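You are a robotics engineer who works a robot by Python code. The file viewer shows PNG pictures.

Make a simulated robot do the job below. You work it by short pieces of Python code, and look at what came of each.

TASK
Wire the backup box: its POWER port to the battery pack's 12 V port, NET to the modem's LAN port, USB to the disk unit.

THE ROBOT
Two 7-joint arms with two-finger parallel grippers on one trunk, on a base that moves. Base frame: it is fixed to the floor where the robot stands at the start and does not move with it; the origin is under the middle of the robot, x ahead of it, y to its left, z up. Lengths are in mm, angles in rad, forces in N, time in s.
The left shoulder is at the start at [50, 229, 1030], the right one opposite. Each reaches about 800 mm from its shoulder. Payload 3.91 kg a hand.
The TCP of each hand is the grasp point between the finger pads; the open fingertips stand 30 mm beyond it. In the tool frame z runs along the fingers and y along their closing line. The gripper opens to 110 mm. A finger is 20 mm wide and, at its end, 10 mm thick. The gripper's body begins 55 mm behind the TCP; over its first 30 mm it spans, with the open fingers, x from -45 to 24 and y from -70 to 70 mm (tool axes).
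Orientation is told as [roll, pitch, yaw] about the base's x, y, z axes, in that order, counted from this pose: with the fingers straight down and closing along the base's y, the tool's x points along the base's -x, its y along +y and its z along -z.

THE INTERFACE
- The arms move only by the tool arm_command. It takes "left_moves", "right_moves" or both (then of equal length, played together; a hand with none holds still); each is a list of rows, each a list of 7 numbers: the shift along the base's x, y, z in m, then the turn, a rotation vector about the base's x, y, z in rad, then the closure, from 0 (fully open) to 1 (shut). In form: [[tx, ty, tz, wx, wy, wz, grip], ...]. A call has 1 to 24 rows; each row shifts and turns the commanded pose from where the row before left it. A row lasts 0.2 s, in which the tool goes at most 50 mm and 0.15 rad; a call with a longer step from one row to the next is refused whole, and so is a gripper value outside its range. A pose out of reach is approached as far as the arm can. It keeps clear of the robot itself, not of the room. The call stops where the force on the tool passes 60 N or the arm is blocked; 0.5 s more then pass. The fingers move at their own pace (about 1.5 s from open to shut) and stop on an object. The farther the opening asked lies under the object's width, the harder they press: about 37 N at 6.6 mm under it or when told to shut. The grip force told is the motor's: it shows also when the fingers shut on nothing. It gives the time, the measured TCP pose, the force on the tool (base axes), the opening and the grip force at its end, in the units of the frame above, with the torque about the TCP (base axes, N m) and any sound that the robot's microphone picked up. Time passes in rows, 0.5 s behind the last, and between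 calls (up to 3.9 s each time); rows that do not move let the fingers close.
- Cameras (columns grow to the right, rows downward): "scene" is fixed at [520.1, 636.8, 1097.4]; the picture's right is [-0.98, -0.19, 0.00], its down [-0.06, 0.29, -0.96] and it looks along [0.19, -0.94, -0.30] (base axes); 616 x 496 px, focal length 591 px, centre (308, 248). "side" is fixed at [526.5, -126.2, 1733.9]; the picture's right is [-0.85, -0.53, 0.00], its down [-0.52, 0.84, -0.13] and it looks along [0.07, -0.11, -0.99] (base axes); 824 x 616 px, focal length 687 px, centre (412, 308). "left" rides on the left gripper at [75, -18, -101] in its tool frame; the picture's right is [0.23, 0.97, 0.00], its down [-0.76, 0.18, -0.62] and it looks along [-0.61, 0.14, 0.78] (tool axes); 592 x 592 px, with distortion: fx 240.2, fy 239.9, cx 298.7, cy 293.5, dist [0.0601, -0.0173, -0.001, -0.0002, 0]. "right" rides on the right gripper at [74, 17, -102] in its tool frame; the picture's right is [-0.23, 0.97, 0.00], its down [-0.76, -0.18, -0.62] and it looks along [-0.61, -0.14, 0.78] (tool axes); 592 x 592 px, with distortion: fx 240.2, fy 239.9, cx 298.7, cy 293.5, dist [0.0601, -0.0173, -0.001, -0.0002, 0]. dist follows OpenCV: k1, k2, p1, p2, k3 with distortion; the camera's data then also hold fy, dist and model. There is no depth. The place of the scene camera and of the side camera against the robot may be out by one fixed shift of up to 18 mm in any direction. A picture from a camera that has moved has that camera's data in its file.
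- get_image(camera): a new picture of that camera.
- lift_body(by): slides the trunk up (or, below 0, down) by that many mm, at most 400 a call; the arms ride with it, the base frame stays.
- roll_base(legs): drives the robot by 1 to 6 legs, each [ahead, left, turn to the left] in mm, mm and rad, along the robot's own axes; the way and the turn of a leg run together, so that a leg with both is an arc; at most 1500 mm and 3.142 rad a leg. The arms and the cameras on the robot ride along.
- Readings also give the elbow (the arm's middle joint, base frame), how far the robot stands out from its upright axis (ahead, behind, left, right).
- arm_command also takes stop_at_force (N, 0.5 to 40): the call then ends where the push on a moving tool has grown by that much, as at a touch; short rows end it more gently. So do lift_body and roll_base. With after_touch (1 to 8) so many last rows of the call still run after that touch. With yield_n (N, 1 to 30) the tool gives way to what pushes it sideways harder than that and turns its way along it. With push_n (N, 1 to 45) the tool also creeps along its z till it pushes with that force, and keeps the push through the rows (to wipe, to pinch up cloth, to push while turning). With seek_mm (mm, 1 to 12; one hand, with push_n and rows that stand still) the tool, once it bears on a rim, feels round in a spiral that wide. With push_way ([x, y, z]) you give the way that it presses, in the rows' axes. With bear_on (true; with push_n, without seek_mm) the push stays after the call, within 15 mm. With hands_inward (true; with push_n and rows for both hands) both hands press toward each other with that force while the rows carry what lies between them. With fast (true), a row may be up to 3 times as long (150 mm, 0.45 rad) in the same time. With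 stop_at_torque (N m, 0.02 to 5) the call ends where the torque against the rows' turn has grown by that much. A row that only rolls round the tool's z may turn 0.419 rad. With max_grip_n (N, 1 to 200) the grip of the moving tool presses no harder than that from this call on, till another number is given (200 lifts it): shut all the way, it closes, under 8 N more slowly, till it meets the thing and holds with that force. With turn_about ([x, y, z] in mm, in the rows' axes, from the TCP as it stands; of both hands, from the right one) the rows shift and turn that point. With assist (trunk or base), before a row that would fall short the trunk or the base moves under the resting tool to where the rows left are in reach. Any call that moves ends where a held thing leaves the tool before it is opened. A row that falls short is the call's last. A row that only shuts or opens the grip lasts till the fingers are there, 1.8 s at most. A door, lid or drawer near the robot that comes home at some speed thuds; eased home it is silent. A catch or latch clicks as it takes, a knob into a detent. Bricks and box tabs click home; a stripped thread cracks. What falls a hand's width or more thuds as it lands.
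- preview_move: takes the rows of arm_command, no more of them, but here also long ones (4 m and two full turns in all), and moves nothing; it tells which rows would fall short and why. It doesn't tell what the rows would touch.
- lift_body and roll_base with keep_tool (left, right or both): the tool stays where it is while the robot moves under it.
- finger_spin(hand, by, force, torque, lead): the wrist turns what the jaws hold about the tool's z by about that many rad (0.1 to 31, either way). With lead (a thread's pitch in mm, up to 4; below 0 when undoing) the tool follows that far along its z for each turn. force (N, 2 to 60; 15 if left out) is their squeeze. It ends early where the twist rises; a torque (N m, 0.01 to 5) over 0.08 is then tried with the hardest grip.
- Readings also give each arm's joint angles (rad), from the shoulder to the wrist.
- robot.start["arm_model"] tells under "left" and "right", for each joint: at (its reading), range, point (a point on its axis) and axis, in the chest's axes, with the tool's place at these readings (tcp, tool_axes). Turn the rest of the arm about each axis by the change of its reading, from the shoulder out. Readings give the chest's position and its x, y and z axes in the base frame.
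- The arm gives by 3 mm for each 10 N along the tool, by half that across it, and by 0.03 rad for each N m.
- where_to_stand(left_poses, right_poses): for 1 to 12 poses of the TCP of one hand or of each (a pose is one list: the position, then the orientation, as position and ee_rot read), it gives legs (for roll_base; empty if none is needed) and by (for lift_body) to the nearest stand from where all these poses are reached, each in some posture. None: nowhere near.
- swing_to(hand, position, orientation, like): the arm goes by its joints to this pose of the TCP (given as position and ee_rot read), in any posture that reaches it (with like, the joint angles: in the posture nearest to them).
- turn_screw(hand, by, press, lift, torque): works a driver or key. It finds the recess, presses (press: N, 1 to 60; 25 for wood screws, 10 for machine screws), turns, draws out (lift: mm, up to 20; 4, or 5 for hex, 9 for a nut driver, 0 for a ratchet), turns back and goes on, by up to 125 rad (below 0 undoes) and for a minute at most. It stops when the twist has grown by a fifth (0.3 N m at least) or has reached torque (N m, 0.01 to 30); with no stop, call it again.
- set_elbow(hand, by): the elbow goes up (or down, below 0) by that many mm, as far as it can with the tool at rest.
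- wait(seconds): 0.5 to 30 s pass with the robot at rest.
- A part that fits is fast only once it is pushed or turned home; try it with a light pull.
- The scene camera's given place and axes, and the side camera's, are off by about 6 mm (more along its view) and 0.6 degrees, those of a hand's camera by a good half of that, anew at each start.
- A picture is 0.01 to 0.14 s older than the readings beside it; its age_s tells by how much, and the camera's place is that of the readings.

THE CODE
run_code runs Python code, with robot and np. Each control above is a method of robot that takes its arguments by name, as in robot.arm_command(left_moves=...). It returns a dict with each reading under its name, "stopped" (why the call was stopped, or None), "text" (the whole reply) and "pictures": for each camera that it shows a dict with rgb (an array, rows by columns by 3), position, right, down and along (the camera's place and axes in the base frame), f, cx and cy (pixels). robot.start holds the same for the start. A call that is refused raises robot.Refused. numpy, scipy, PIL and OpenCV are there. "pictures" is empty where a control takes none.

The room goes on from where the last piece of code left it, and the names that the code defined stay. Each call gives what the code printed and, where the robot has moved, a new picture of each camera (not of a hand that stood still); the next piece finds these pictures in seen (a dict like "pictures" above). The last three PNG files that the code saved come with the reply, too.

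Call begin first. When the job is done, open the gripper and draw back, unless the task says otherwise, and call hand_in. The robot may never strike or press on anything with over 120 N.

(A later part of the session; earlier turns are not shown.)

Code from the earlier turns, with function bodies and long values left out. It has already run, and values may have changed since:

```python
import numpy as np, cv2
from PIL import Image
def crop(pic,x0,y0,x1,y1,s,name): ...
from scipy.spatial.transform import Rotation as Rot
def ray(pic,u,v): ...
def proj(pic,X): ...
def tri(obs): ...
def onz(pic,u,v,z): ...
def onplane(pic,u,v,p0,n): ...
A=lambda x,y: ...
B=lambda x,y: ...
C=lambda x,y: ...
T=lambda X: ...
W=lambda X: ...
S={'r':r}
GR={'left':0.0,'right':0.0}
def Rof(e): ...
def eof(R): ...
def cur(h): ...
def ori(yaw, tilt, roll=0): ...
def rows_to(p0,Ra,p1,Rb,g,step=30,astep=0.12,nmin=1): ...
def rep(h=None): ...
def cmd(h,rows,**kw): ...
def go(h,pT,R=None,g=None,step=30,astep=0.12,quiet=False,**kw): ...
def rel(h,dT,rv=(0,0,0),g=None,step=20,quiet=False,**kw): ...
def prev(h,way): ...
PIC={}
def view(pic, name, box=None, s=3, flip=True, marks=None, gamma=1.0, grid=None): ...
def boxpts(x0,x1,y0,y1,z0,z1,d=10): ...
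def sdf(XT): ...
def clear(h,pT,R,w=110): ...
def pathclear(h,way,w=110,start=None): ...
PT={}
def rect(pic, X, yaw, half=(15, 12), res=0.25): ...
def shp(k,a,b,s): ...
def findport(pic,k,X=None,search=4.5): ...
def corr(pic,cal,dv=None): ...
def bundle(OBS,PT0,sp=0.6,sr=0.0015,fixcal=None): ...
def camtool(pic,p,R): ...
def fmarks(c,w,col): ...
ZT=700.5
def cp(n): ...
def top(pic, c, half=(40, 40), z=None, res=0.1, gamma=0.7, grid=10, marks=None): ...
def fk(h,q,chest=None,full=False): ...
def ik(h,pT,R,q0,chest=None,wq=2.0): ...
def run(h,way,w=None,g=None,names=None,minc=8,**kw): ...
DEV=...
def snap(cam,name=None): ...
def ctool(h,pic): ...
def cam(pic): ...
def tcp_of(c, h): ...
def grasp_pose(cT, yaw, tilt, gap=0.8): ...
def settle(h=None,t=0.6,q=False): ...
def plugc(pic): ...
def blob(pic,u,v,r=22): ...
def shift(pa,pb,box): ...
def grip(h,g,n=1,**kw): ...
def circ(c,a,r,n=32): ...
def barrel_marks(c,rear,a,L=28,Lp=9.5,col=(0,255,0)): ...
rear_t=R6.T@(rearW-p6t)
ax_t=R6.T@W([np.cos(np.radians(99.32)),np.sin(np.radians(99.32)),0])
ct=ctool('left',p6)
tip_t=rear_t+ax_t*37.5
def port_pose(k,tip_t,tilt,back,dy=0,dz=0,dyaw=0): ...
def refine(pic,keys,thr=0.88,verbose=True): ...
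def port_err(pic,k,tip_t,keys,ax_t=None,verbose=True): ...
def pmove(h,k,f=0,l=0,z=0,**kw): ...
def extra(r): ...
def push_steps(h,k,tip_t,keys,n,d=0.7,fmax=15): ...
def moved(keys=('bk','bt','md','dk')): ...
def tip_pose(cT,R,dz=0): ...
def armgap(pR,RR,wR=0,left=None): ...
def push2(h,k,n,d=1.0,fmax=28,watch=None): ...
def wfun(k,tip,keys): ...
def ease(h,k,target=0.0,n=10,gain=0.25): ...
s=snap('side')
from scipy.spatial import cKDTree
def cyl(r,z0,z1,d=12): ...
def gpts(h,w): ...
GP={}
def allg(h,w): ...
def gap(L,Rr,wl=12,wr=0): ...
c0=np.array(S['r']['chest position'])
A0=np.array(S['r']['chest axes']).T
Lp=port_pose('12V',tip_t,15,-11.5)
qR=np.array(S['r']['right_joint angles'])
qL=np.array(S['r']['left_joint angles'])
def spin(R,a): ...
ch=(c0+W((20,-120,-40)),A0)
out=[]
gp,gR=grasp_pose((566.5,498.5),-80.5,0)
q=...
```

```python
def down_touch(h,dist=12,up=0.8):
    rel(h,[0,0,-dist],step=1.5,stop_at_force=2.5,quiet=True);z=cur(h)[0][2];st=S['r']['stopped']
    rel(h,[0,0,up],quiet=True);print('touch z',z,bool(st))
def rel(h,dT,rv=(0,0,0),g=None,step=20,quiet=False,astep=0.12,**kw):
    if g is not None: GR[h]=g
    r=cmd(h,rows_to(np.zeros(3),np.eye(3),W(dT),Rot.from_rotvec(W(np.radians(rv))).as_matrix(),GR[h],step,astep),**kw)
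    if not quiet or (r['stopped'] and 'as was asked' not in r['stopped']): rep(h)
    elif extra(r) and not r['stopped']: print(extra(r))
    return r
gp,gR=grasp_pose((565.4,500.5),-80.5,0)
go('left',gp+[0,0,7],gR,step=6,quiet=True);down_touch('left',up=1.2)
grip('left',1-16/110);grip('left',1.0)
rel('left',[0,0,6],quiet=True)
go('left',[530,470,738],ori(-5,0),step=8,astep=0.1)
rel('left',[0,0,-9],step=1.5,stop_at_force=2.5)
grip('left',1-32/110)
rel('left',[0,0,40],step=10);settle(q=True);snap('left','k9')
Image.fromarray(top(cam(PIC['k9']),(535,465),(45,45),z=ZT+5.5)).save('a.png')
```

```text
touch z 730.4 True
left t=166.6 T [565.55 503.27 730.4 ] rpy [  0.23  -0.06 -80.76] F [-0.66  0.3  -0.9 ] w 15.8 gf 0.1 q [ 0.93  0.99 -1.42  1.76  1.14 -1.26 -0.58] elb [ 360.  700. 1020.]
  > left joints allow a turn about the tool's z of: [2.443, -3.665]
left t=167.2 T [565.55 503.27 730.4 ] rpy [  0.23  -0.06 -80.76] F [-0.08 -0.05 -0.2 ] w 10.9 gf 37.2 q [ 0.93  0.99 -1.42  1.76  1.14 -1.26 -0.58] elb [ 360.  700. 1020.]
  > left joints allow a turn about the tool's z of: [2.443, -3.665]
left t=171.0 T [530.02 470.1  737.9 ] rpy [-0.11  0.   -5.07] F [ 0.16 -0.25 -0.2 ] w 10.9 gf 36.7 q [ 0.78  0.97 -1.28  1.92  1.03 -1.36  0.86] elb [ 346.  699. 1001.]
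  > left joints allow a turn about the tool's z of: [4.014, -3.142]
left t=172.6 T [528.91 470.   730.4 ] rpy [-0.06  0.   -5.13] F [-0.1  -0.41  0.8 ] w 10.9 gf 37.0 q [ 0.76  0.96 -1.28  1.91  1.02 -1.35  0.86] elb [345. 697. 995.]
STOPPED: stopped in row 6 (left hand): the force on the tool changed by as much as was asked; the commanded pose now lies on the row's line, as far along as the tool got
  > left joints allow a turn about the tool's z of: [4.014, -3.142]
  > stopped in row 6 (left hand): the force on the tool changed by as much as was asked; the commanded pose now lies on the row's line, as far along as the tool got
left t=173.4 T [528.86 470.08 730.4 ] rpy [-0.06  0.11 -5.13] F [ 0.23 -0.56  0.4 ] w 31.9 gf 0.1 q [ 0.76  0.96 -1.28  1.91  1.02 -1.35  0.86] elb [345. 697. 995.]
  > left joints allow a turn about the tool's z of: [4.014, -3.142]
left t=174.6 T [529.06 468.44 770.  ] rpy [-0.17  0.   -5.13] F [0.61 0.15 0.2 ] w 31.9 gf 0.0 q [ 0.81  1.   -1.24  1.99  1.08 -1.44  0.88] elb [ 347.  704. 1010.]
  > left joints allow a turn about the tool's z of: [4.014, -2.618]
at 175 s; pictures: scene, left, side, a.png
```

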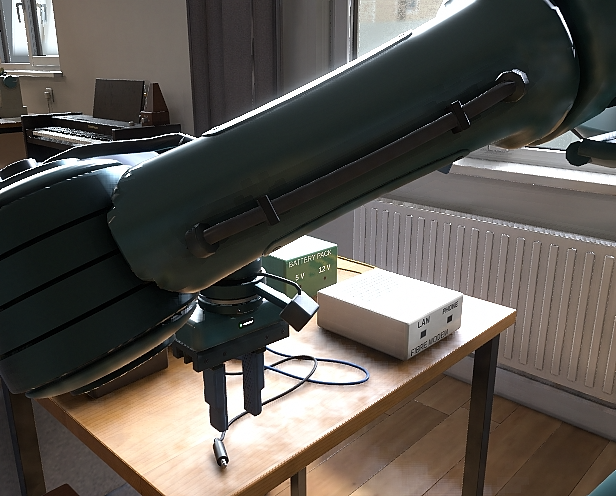

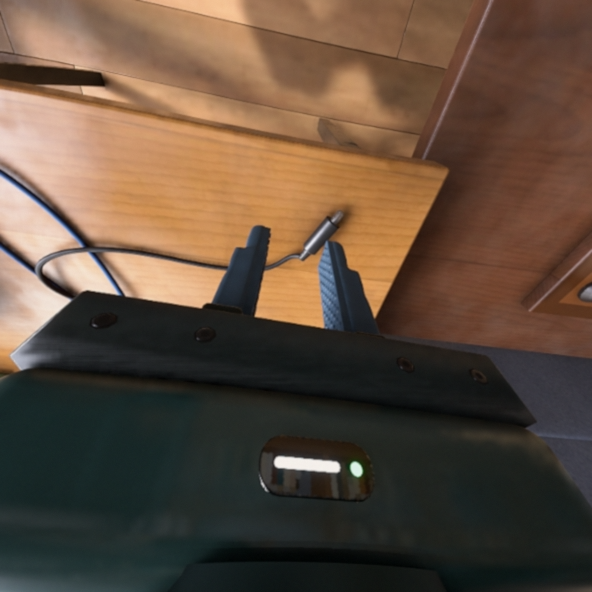

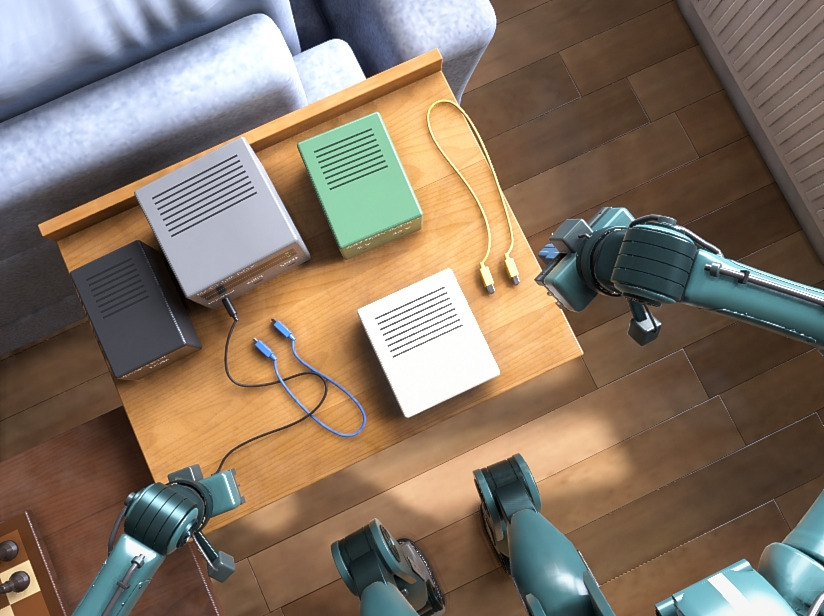

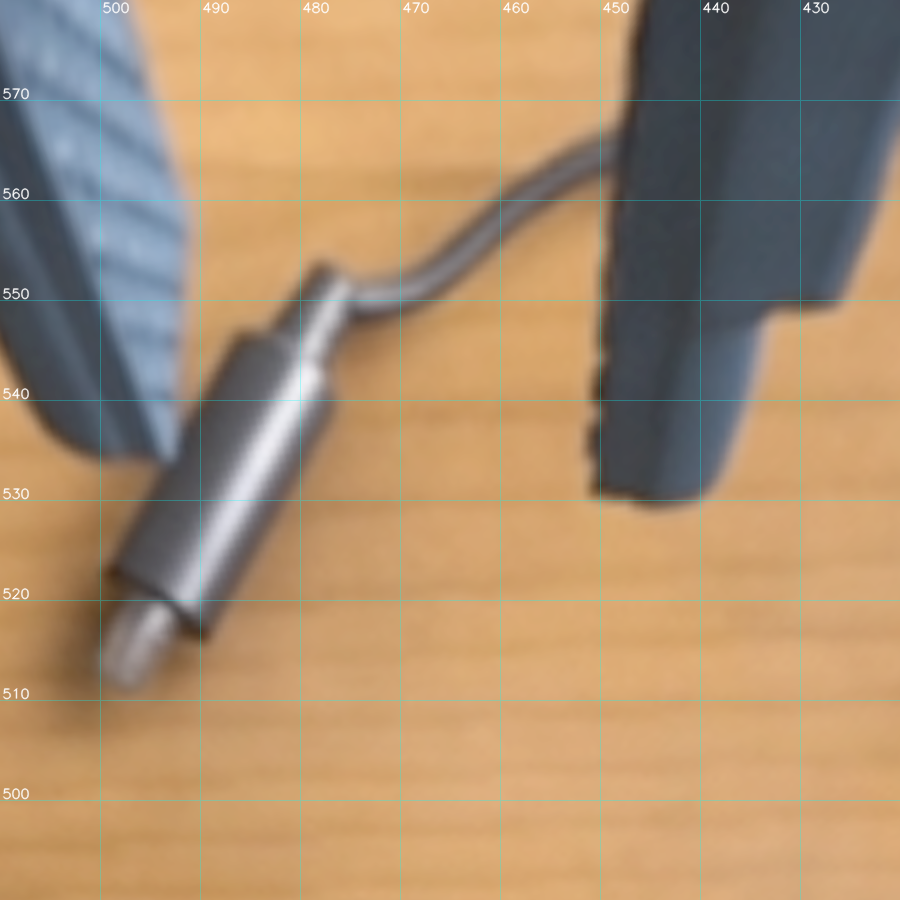

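```python
gp,gR=grasp_pose((530,488.5),-209.5,15);print(gp)
run('left',[([535,480,790],ori(-70,0)),([535,480,790],ori(-140,5)),(gp+[0,0,55],gR),(gp+[0,0,22],gR)])
settle(q=True);snap('left','k10')
Image.fromarray(top(cam(PIC['k10']),(532,485),(35,35),z=ZT+5.5)).save('a.png')
```

```text
[536.76 484.68 732.87]
[535 480 790] (39.5, 'fing', 'table') end [(59.5, 'fing', 'table'), (99.0, 'body', 'table')]
[535 480 790] (58.6, 'fing', 'table') end [(58.7, 'fing', 'table'), (99.0, 'cam', 'table')]
[536.76 484.68 787.87] (55.8, 'fing', 'table') end [(55.8, 'fing', 'table'), (110.7, 'cam', 'dk')]
[536.76 484.68 754.87] (22.8, 'fing', 'table') end [(22.8, 'fing', 'table'), (84.9, 'cam', 'dk')]
every row is in reach
left t=183.7 T [536.42 484.59 755.6 ] rpy [ -0.23 -14.78 150.49] F [ 0.01 -0.58 -0.1 ] w 31.9 gf 0.1 q [ 1.06  0.89 -1.52  1.76  1.28 -1.53 -2.74] elb [ 392.  676. 1031.]
  > left joints allow a turn about the tool's z of: [0.175, -5.934]
at 184 s; pictures: scene, left, side, a.png
```

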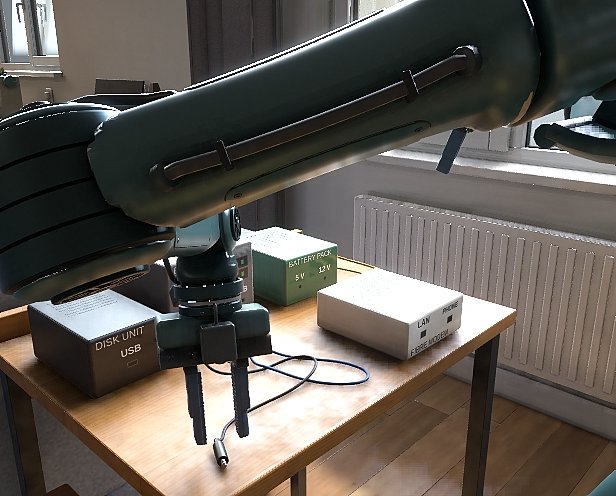

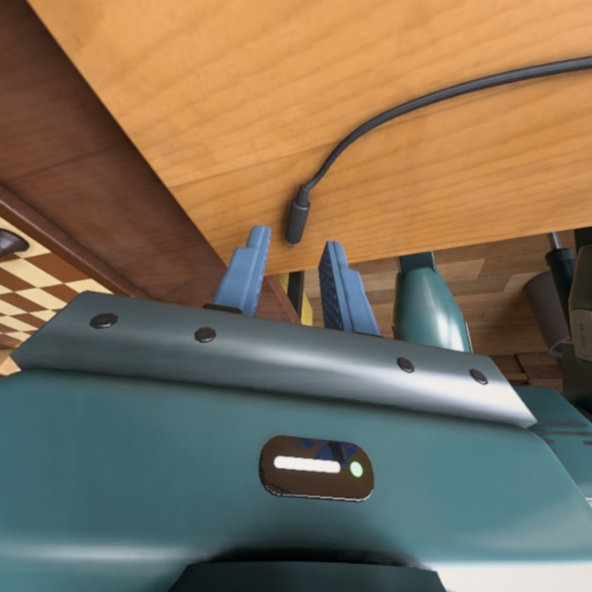

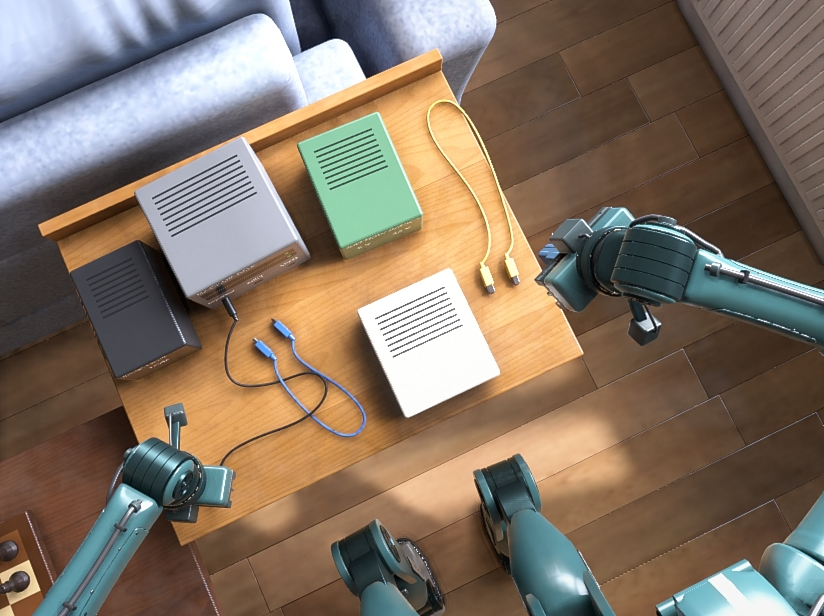

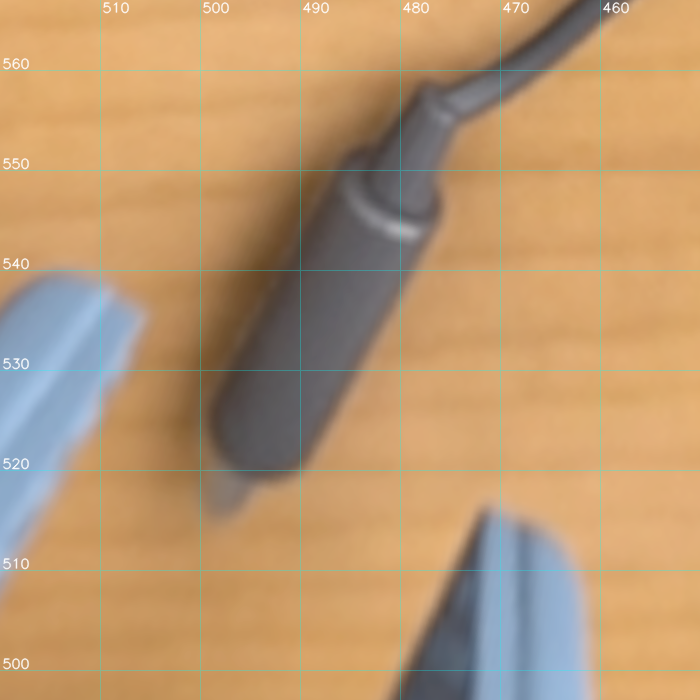

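```python
gp,gR=grasp_pose((536.0,487.6),-209,15)
go('left',gp+[0,0,7],gR,step=6,quiet=True);down_touch('left',up=1.2);settle('left');snap('left','k11')
grip('left',1-16/110);grip('left',1.0);settle(q=True);snap('left','k12')
rel('left',[0,0,35],step=8);settle(q=True);snap('left','k13')
Image.fromarray(np.hstack([view(PIC[n],None,(260,200,330,300),8,gamma=0.7,marks=barrel_marks(ct,rear_t,ax_t)) for n in ('k11','k12','k13')])).save('a.png')
```

```text
touch z 730.3 True
left t=188.3 T [543.15 485.14 733.3 ] rpy [  0.23 -14.78 150.49] F [-0.15  0.61  0.8 ] w 31.9 gf 0.1 q [ 1.05  0.85 -1.57  1.68  1.28 -1.47 -2.77] elb [ 400.  674. 1024.]
left t=189.1 T [543.15 485.14 733.2 ] rpy [  0.23 -14.73 151.12] F [ 0.37 -0.59 -0.3 ] w 16.0 gf 0.0 q [ 1.05  0.85 -1.56  1.68  1.28 -1.47 -2.76] elb [ 400.  674. 1024.]
  > left joints allow a turn about the tool's z of: [0.175, -6.109]
left t=189.7 T [543.09 485.23 733.3 ] rpy [  0.23 -14.73 151.12] F [ 1.11 -0.84 -0.1 ] w 10.9 gf 36.5 q [ 1.05  0.85 -1.56  1.68  1.28 -1.47 -2.76] elb [ 400.  674. 1024.]
  > left joints allow a turn about the tool's z of: [0.175, -6.109]
left t=191.7 T [542.4 483.5 765.8] rpy [  0.23 -14.73 151.06] F [-0.39 -0.13  0.4 ] w 10.9 gf 37.7 q [ 1.1   0.89 -1.53  1.76  1.32 -1.54 -2.74] elb [ 395.  680. 1034.]
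  > left joints allow a turn about the tool's z of: [0.175, -5.934]
at 192 s; pictures: scene, left, side, a.png
```

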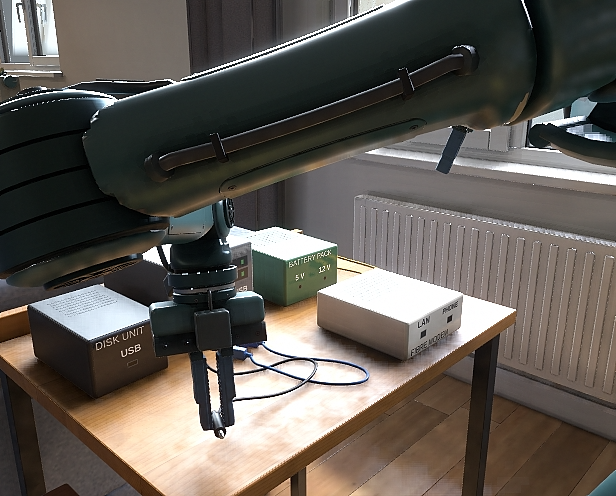

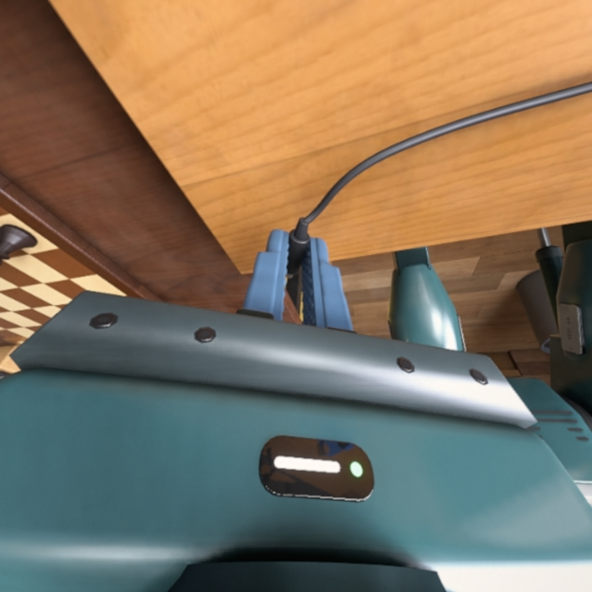

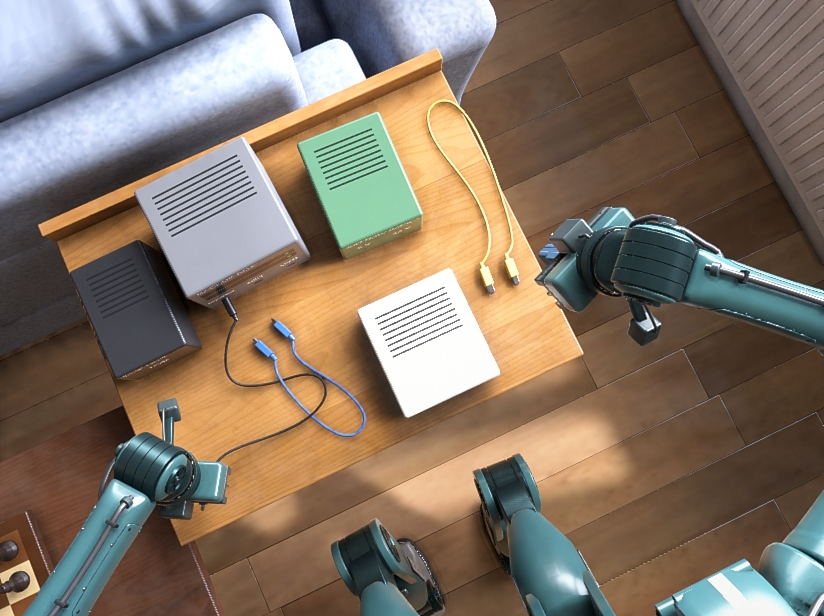

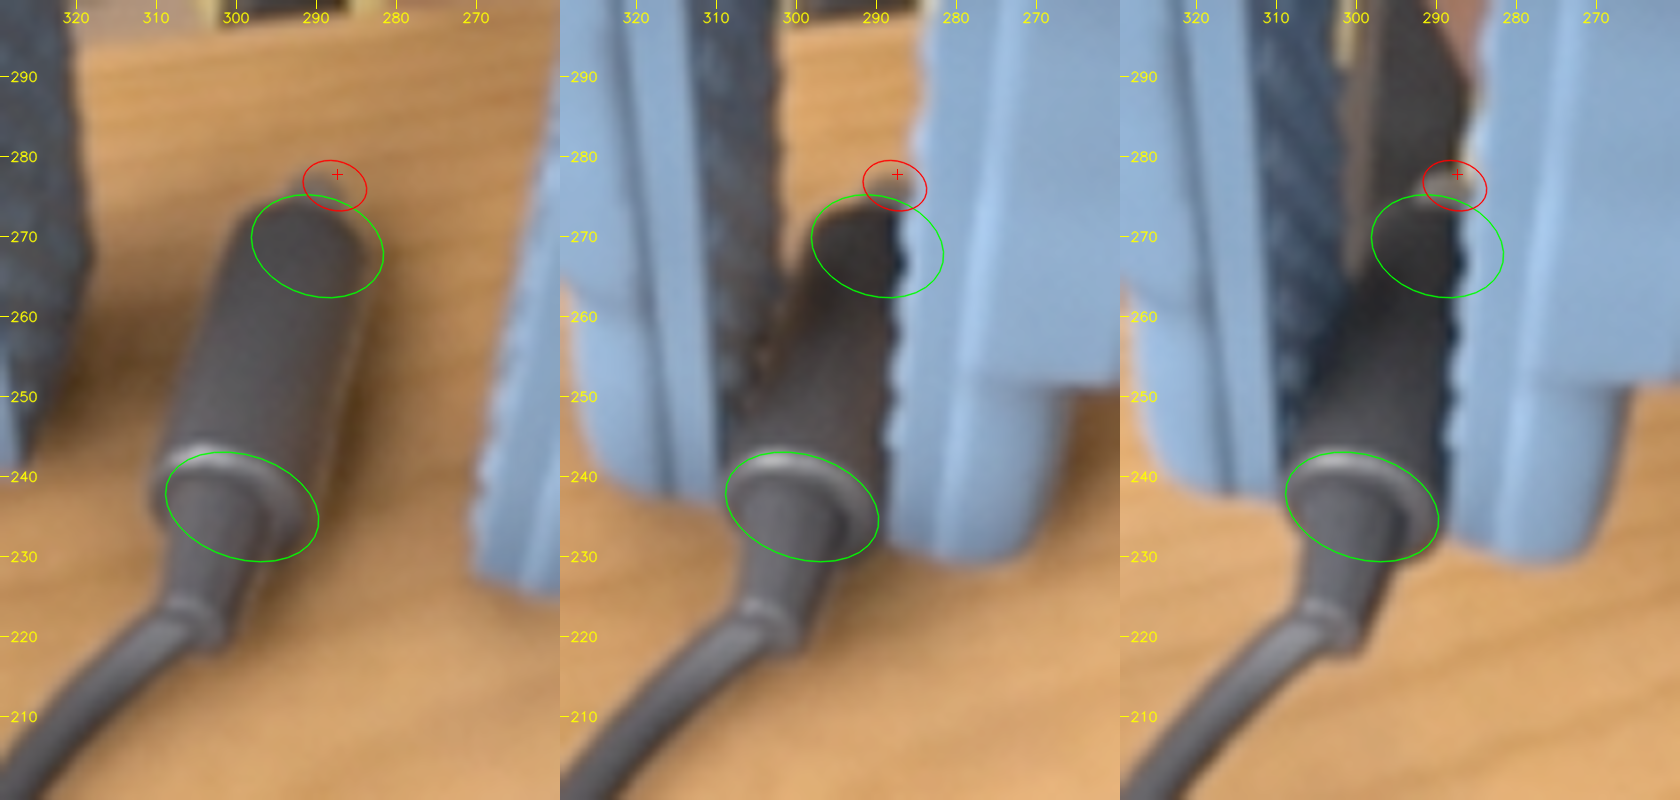

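```python
ok=run('left',[([490,450,790],ori(-185,15)),([430,410,795],ori(-160,15))],step=12,astep=0.1)
if ok:
    S['r']=robot.roll_base(legs=[[0,-130,0],[40,0,0]]);rep();print(S['r']['robot x, y, heading'],T(S['r']['chest position']))
```

```text
[490 450 790] (33.5, 'fing', 'table') end [(57.9, 'fing', 'table'), (99.0, 'body', 'table')]
[430 410 795] (57.9, 'fing', 'table') end [(99.0, 'body', 'table'), (99.0, 'fing', 'table')]
every row is in reach
left t=195.8 T [430.8  407.16 796.6 ] rpy [  -0.17  -14.9  -159.84] F [ 0.39  0.13 -0.5 ] w 10.9 gf 36.9 q [ 0.95  0.98 -1.45  2.2   1.33 -1.46 -1.58] elb [ 365.  699. 1024.]
  > left joints allow a turn about the tool's z of: [1.396, -4.712]
left t=198.3 T [468.82 280.45 795.2 ] rpy [  -0.34  -15.01 -159.66] F [-0.43 -0.63 -0.6 ] w 10.9 gf 37.0 q [ 0.95  0.98 -1.45  2.2   1.33 -1.46 -1.58] elb [ 402.  571. 1022.]
right t=198.3 T [ 638.09 -184.62  951.1 ] rpy [ -0.23 -19.82  20.48] F [ 0.59  0.37 -0.2 ] w 0.0 gf 28.5 q [ 1.19  1.19 -1.13  2.07  1.32 -1.4   0.48] elb [ 363. -415. 1090.]
[211.8, -20.5, -0.568] [ 191.91   96.34 1131.1 ]
at 198 s; pictures: scene, right, left, side
```

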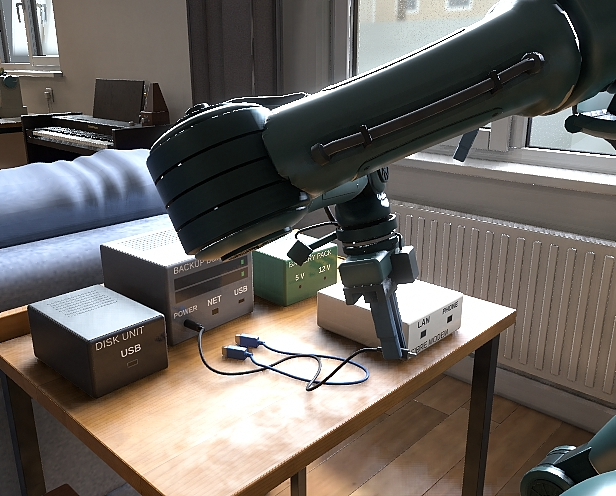

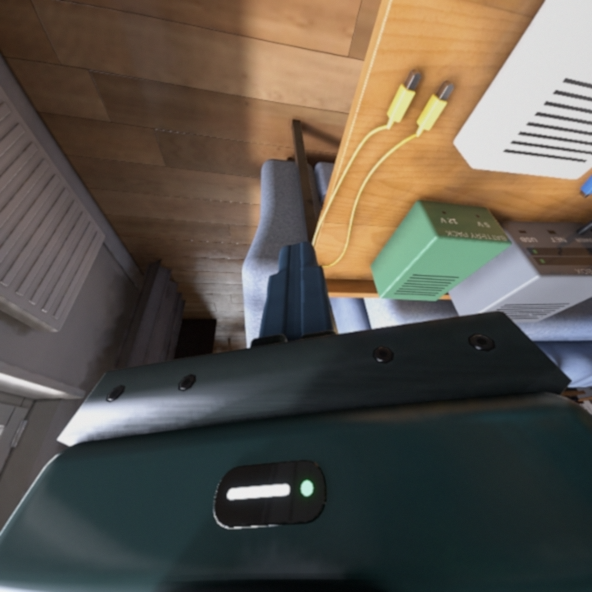

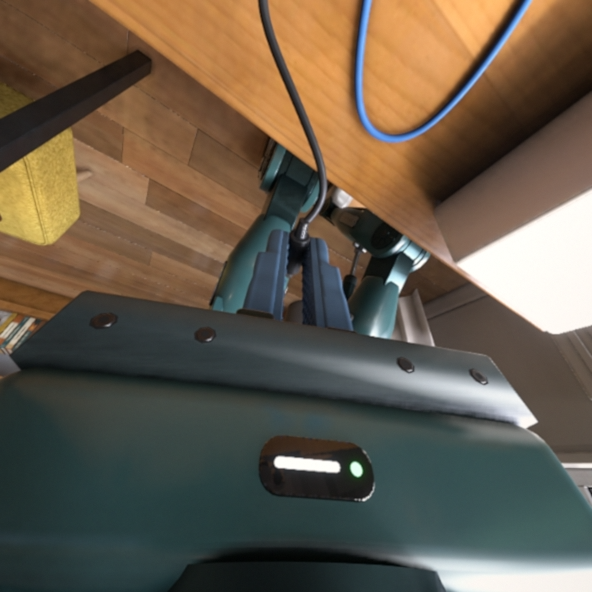

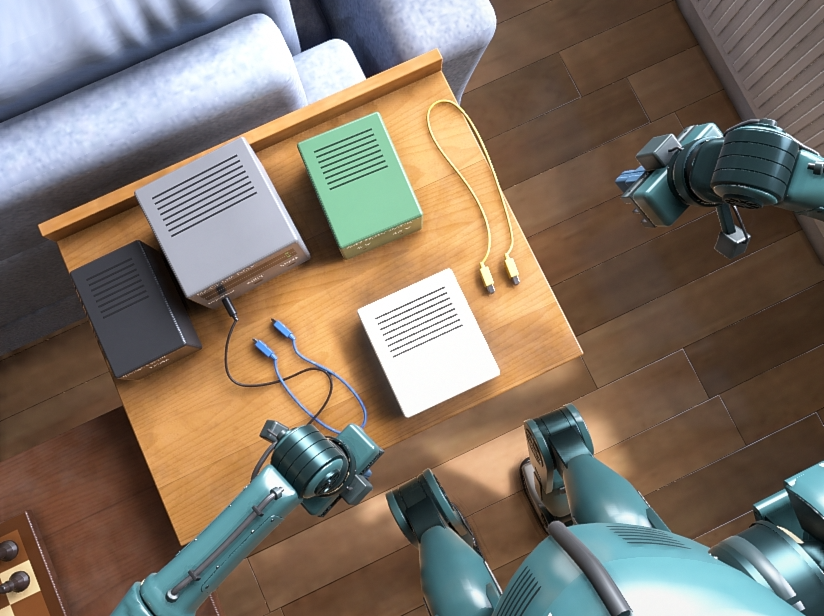

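```python
run('left',[([470,220,825],ori(-125,15)),([520,170,830],ori(-90,15)),([600,160,825],ori(-65,15))],step=12,astep=0.1)
s=snap('side');view(s,'b.png',(180,200,480,470),3,flip=False);
```

```text
[470 220 825] (46.3, 'fing', 'md') end [(46.3, 'fing', 'md'), (92.9, 'fing', 'table')]
[520 170 830] (35.5, 'fing', 'md') end [(37.4, 'fing', 'md'), (97.9, 'fing', 'table')]
[600 160 825] (32.4, 'fing', 'md') end [(32.4, 'fing', 'md'), (92.9, 'fing', 'table')]
every row is in reach
left t=203.9 T [600.27 158.59 826.4 ] rpy [ -0.   -15.07 -64.72] F [-0.4   0.46 -0.4 ] w 10.9 gf 37.0 q [ 0.94  0.58 -1.23  1.94  1.04 -1.45  0.11] elb [466. 479. 978.]
  > left joints allow a turn about the tool's z of: [3.316, -3.491]
at 204 s; pictures: scene, left, side, b.png
```

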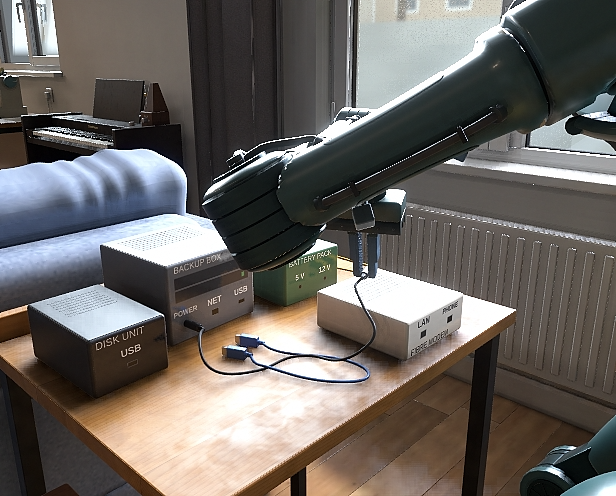

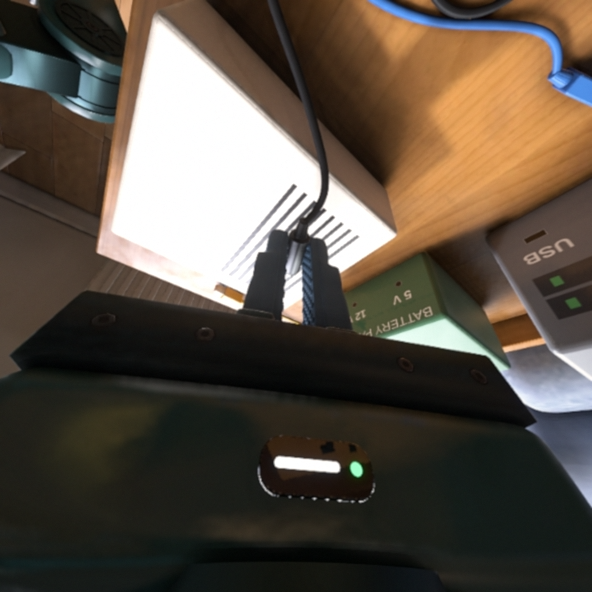

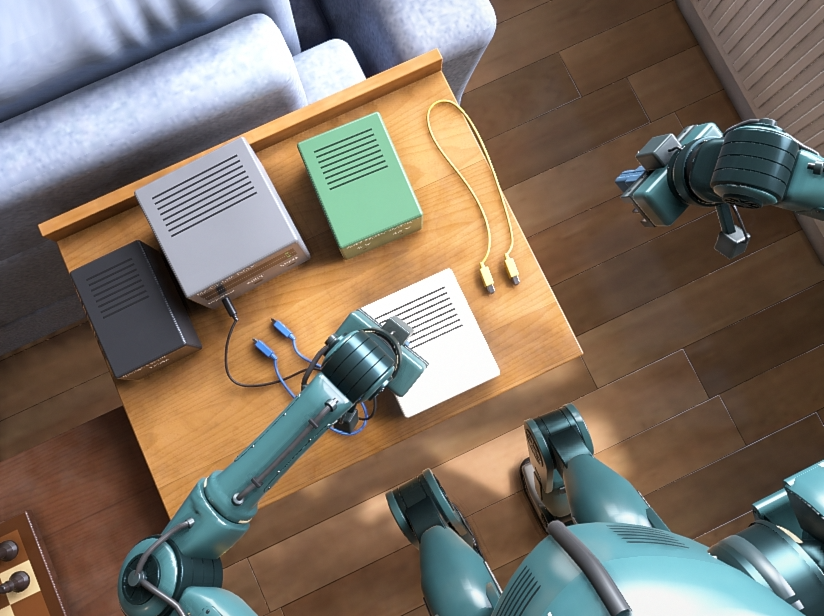

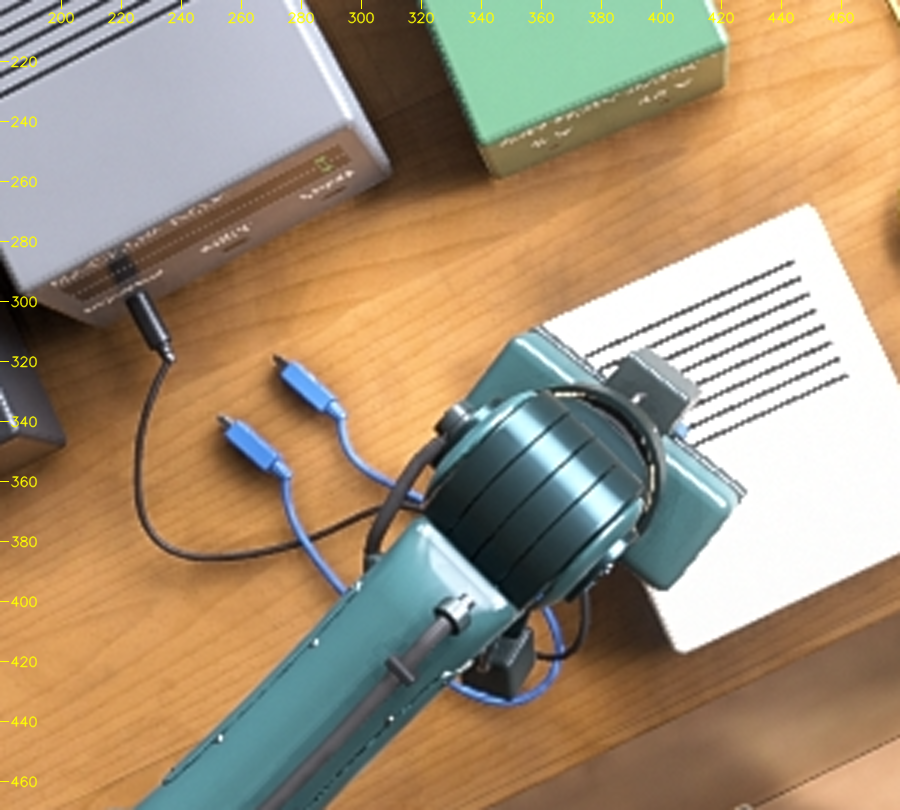

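```python
DEV['bk'][0]=778;DEV['bt'][5]=792;DEV['md'][5]=765
pp,pR=port_pose('12V',tip_t,15,18,-0.35,0.8);print(pp)
run('left',[([680,195,815],ori(-50,15)),([700,185,778],ori(-35,15)),([703,130,772],ori(-15,15)),(pp+[0,0,5],pR)],step=10,astep=0.08,stop_at_force=5)
s=snap('side');view(s,'b.png',(180,200,480,470),3,flip=False);
```

```text
[702.17  75.68 758.01]
[680 195 815] (18.8, 'fing', 'md') end [(18.8, 'fing', 'md'), (58.9, 'fing', 'bt')]
[700 185 778] (7.5, 'fing', 'md') end [(13.4, 'fing', 'md'), (35.8, 'body', 'bk')]
[703 130 772] (13.4, 'fing', 'md') end [(18.6, 'fing', 'md'), (30.9, 'fing', 'bt')]
[702.17  75.68 763.01] (18.6, 'fing', 'md') end [(20.5, 'fing', 'md'), (30.9, 'fing', 'table')]
every row is in reach
left t=215.3 T [700.73  76.33 761.8 ] rpy [  0.17 -15.01  -2.95] F [ 0.17  1.05 -0.4 ] w 10.9 gf 37.1 q [ 0.9   0.09 -1.2   1.28  0.63 -1.48  1.01] elb [490. 332. 945.]
  > left joints allow a turn about the tool's z of: [4.363, -2.443]
at 215 s; pictures: scene, left, side, b.png
```

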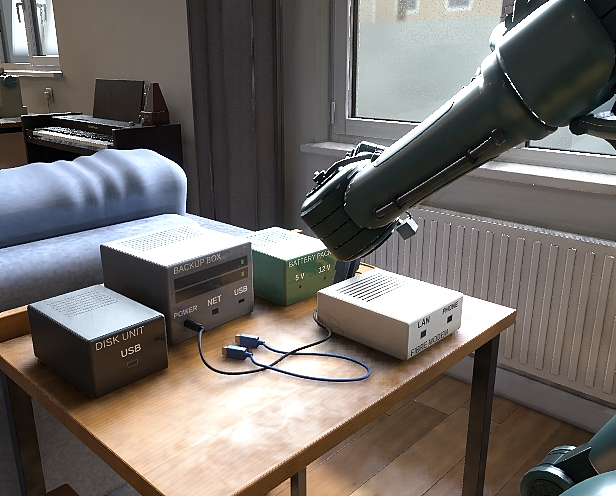

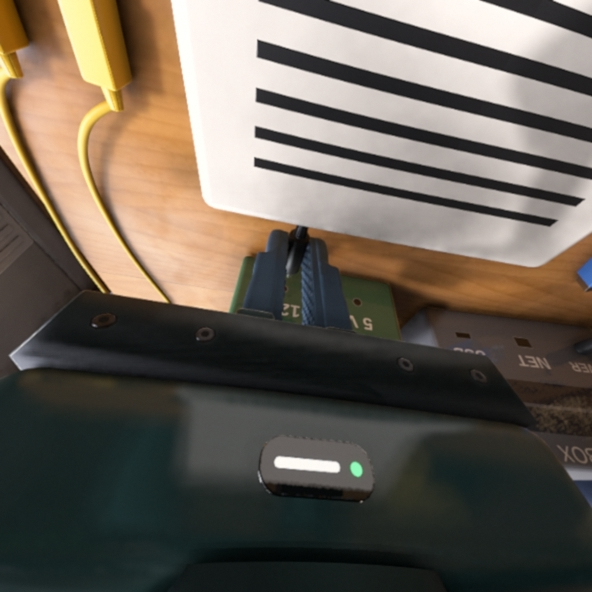

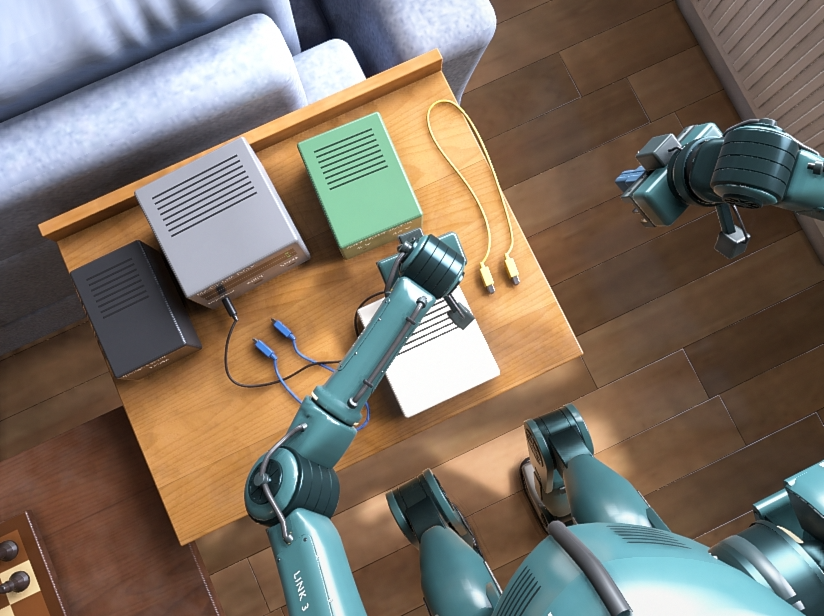

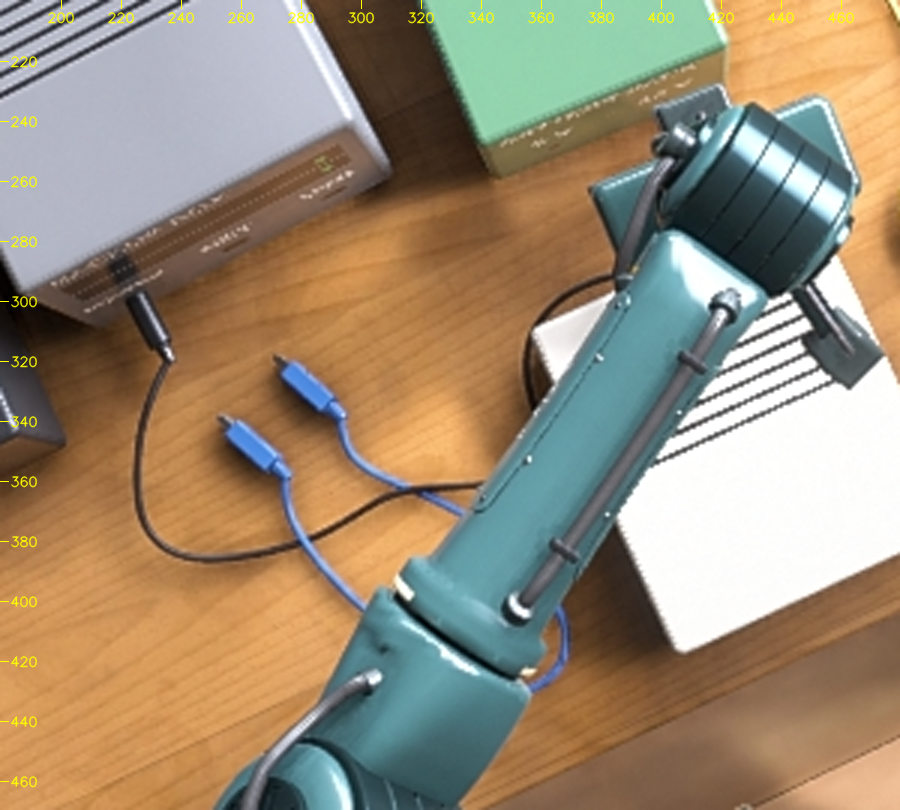

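```python
for k in ('POWER','NET','USB'): PT[k]=PT[k]+W([1.74,0.2,0])
def align(h,k,tip,keys,goal,ax=None,tol=0.45,n=4,name=None):
    for i in range(n):
        settle(q=True);p=snap(h,name);e,q=port_err(p,k,tip,keys,ax,verbose=(i==0))
        d=np.array(goal)-e
        if np.abs(d[1:]).max()<tol and abs(d[0])<1.5: break
        if i<n-1: pmove(h,k,*d,step=3,quiet=True)
    return p,e,q
p,e,q=align('left','12V',tip_t,['5V','USB','NET'],[-12,-0.35,0.8],ax_t,n=2)
p,e,q=align('left','12V',tip_t,['5V'],[-4,-0.35,0.8],ax_t)
view(p,'a.png',(240,200,380,320),8,gamma=0.6,marks=barrel_marks(ct,rear_t,ax_t)+[(proj(q,PT['12V']),(255,255,0))]);
```

```text
5V ncc 0.95 off [-0.05  1.1 ]
   USB ncc 0.95 off [-4.58  1.34]
   NET ncc 0.97 off [-3.59  0.52]
   pose shift [ 2.6   0.74 -0.85] [-0.1   0.07 -0.31] res [ 0.98  0.09 -1.62  0.31  0.56 -0.29]
tip rel port (fwd,left,up): [-17.01   0.75   3.62] axis yaw -0.34 pitch 0.21
tip rel port (fwd,left,up): [-11.43  -1.14  -0.51] axis yaw -0.28 pitch 0.23
   5V ncc 0.94 off [ 0.13 -0.15]
   pose shift [-0.08  0.07 -0.07] [0. 0. 0.] res [ 0.01 -0.01]
tip rel port (fwd,left,up): [-13.66  -2.04   1.06] axis yaw 0.00 pitch 0.25
tip rel port (fwd,left,up): [-4.61  0.41  1.75] axis yaw -0.04 pitch 0.23
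tip rel port (fwd,left,up): [-4.38 -0.63  1.  ] axis yaw -0.02 pitch 0.25
at 221 s; pictures: scene, left, side, a.png
```

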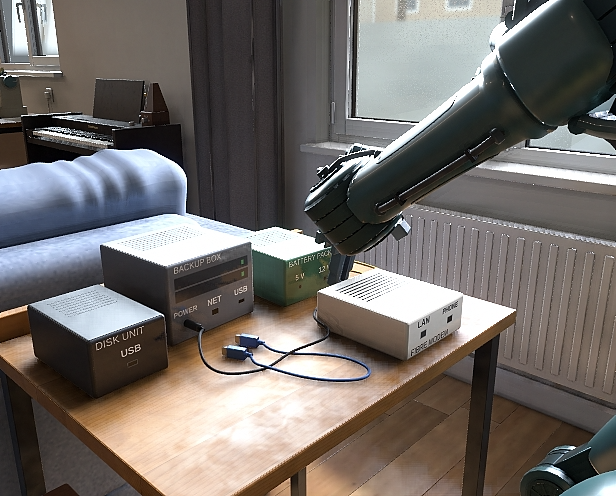

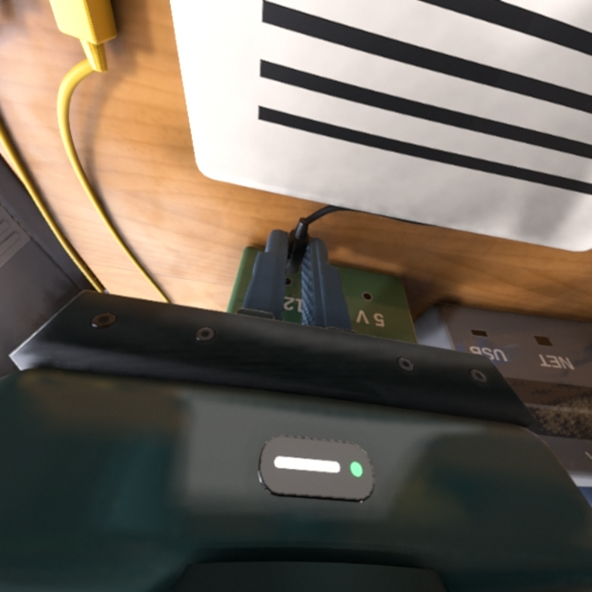

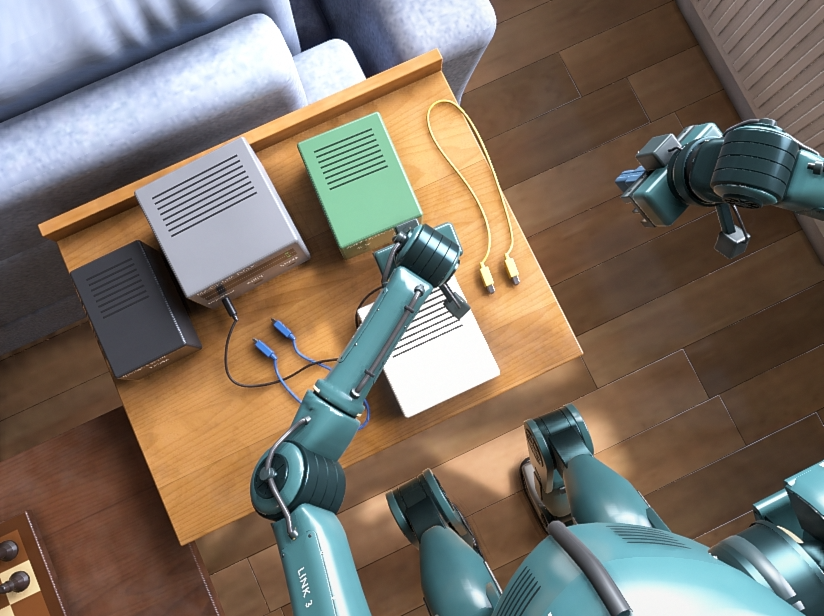

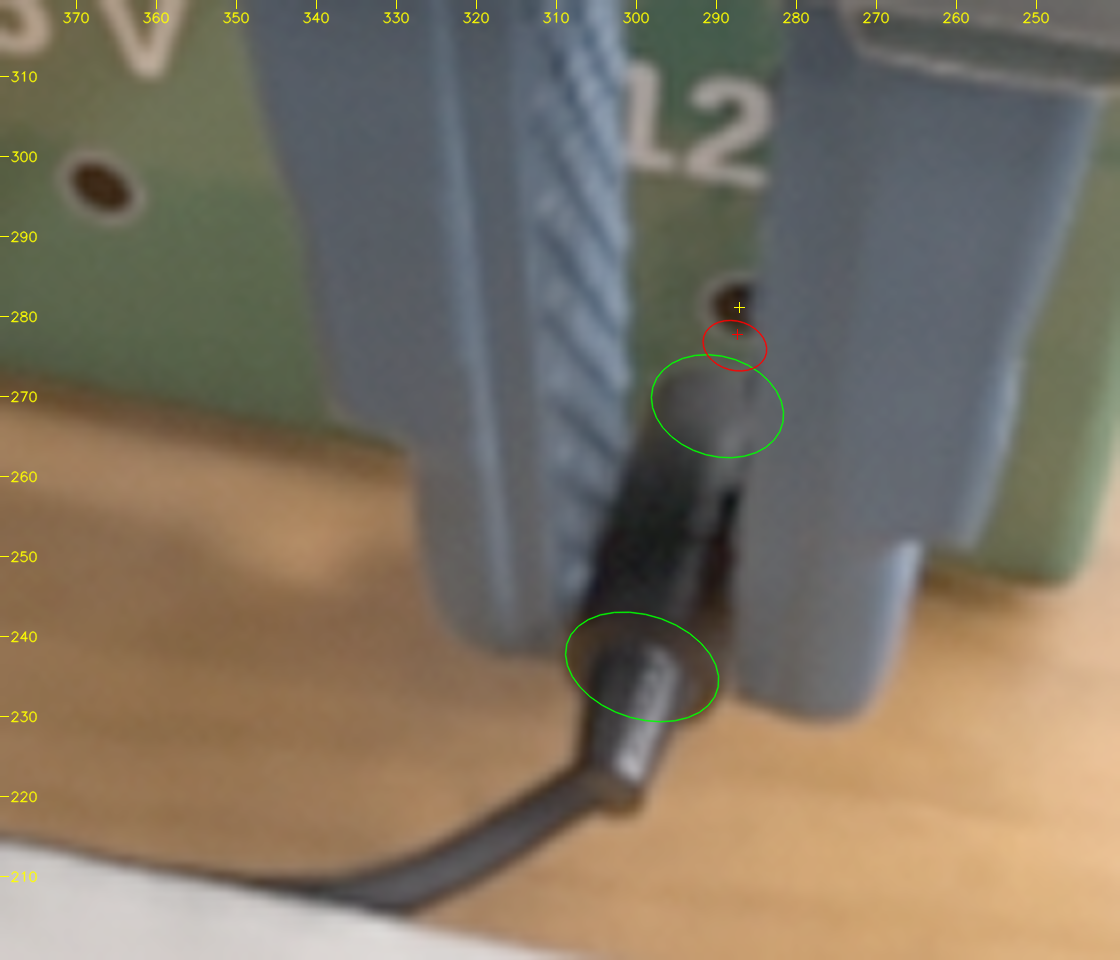

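```python
Lp=port_pose('12V',tip_t,15,-11.5)
qR=np.array(S['r']['right_joint angles']);out=[]
for pu,pv in [(850,80),(865,75),(850,65),(835,65)]:
  for yw in (55,70,80):
    for tl in (35,50):
      for sp in (0,-30,-60):
        R=spin(ori(yw,tl),sp);pp=tip_pose([pu,pv,792],R,6)
        g=gap(Lp,(pp,R))
        if g>22:
            q,e=ik('right',pp,R,qR+np.array([0,0,0,0,0,0,np.radians(sp-yw)]))
            if e<1 and q[3]>0.4: out.append((g,pu,pv,yw,tl,sp,q.round(2),clear('right',pp,R,0)[1]))
for o in sorted(out,key=lambda o:-o[0]): print(o)
```

```text
(41.0, 865, 75, 70, 50, -60, array([ 1.09,  0.1 , -0.88,  0.49,  1.64, -1.  , -2.32]), (42.1, 'body', 'bt'))
(37.1, 835, 65, 80, 35, -60, array([ 1.18,  0.11, -1.07,  0.54,  1.56, -1.18, -2.23]), (69.6, 'body', 'bt'))
(35.8, 835, 65, 80, 50, -60, array([ 1.07,  0.14, -0.86,  0.53,  1.66, -1.15, -2.44]), (61.8, 'body', 'bt'))
(34.3, 850, 65, 70, 35, -60, array([ 1.17,  0.13, -1.09,  0.62,  1.5 , -1.08, -2.01]), (61.2, 'body', 'bt'))
(31.2, 850, 80, 70, 35, -60, array([ 1.18,  0.1 , -1.11,  0.59,  1.5 , -1.06, -2.  ]), (53.1, 'body', 'bt'))
(29.5, 850, 65, 70, 50, -60, array([ 1.03,  0.2 , -0.9 ,  0.7 ,  1.62, -0.99, -2.21]), (51.4, 'body', 'bt'))
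(25.6, 850, 80, 70, 50, -60, array([ 1.03,  0.17, -0.92,  0.68,  1.61, -0.97, -2.19]), (38.7, 'body', 'bt'))
(25.6, 865, 75, 70, 50, -30, array([ 1.09,  0.1 , -0.89,  0.49,  1.65, -1.  , -1.79]), (42.2, 'body', 'bt'))
(25.2, 865, 75, 70, 50, 0, array([ 1.09,  0.1 , -0.89,  0.49,  1.65, -1.  , -1.27]), (45.1, 'body', 'bt'))
(23.4, 835, 65, 80, 35, -30, array([ 1.18,  0.11, -1.07,  0.54,  1.55, -1.18, -1.7 ]), (68.5, 'body', 'bt'))
at 221 s; pictures: none, as the robot has not moved
```

```python
def hold_force(h,target,n=8,gain=(0.2,0.2,0.22),tol=2.5,lim=3):
    for i in range(n):
        F=T(S['r'][h+'_force']);err=F-np.array(target,float)
        if np.abs(err).max()<tol: break
        dp=W(np.clip(err*np.array(gain),-lim,lim))/1000
        r=cmd(h,[list(map(float,dp))+[0,0,0,GR[h]]]+[[0,0,0,0,0,0,GR[h]]]*3)
        print('  hold',T(r[h+'_force']),T(r[h+'_position']),extra(r))
        if r['stopped']: break
Rh=spin(ori(70,37),-60);ph=tip_pose([850,70,792],Rh,6)
way=[([720,-130,920],spin(ori(50,30),-30)),(ph+[0,-30,50],Rh),(ph+[0,0,15],Rh)]
Lc=(T(cur('left')[0]),cur('left')[1]);gs=[gap(Lc,w) for w in way]+[gap(Lp,(ph,Rh))];print(gs)
if min(gs)>20 and run('right',way,w=0,g=1.0):
    rel('right',[0,0,-26],step=2,stop_at_force=3)
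```

```text
[114.3, 66.9, 51.0, 33.0]
[ 720 -130  920] (99.0, 'body', 'table') end [(99.0, 'body', 'table'), (99.0, 'cam', 'table')]
[843.83  23.03 871.96] (48.2, 'fing', 'bt') end [(48.2, 'fing', 'bt'), (99.0, 'body', 'table')]
[843.83  53.03 836.96] (12.8, 'fing', 'bt') end [(12.8, 'fing', 'bt'), (69.0, 'body', 'bt')]
every row is in reach
right t=225.8 T [844.33  52.97 833.6 ] rpy [-33.4  -17.65 135.25] F [-0.52  0.27  0.5 ] w 0.0 gf 29.1 q [ 1.18  0.16 -1.14  0.67  1.56 -1.05 -1.99] elb [ 529. -166. 1022.]
  > right joints allow a turn about the tool's z of: [4.887, -0.873]
right t=228.2 T [843.42  52.53 818.4 ] rpy [-33.4  -17.53 135.25] F [ 0.54 -0.49  0.7 ] w 0.0 gf 28.9 q [ 1.16  0.15 -1.13  0.64  1.56 -1.03 -2.02] elb [ 527. -160. 1015.]
STOPPED: stopped in row 10 (right hand): the force on the tool changed by as much as was asked; the commanded pose now lies on the row's line, as far along as the tool got
  > right joints allow a turn about the tool's z of: [5.061, -0.873]
  > stopped in row 10 (right hand): the force on the tool changed by as much as was asked; the commanded pose now lies on the row's line, as far along as the tool got
at 228 s; pictures: scene, right, side
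```

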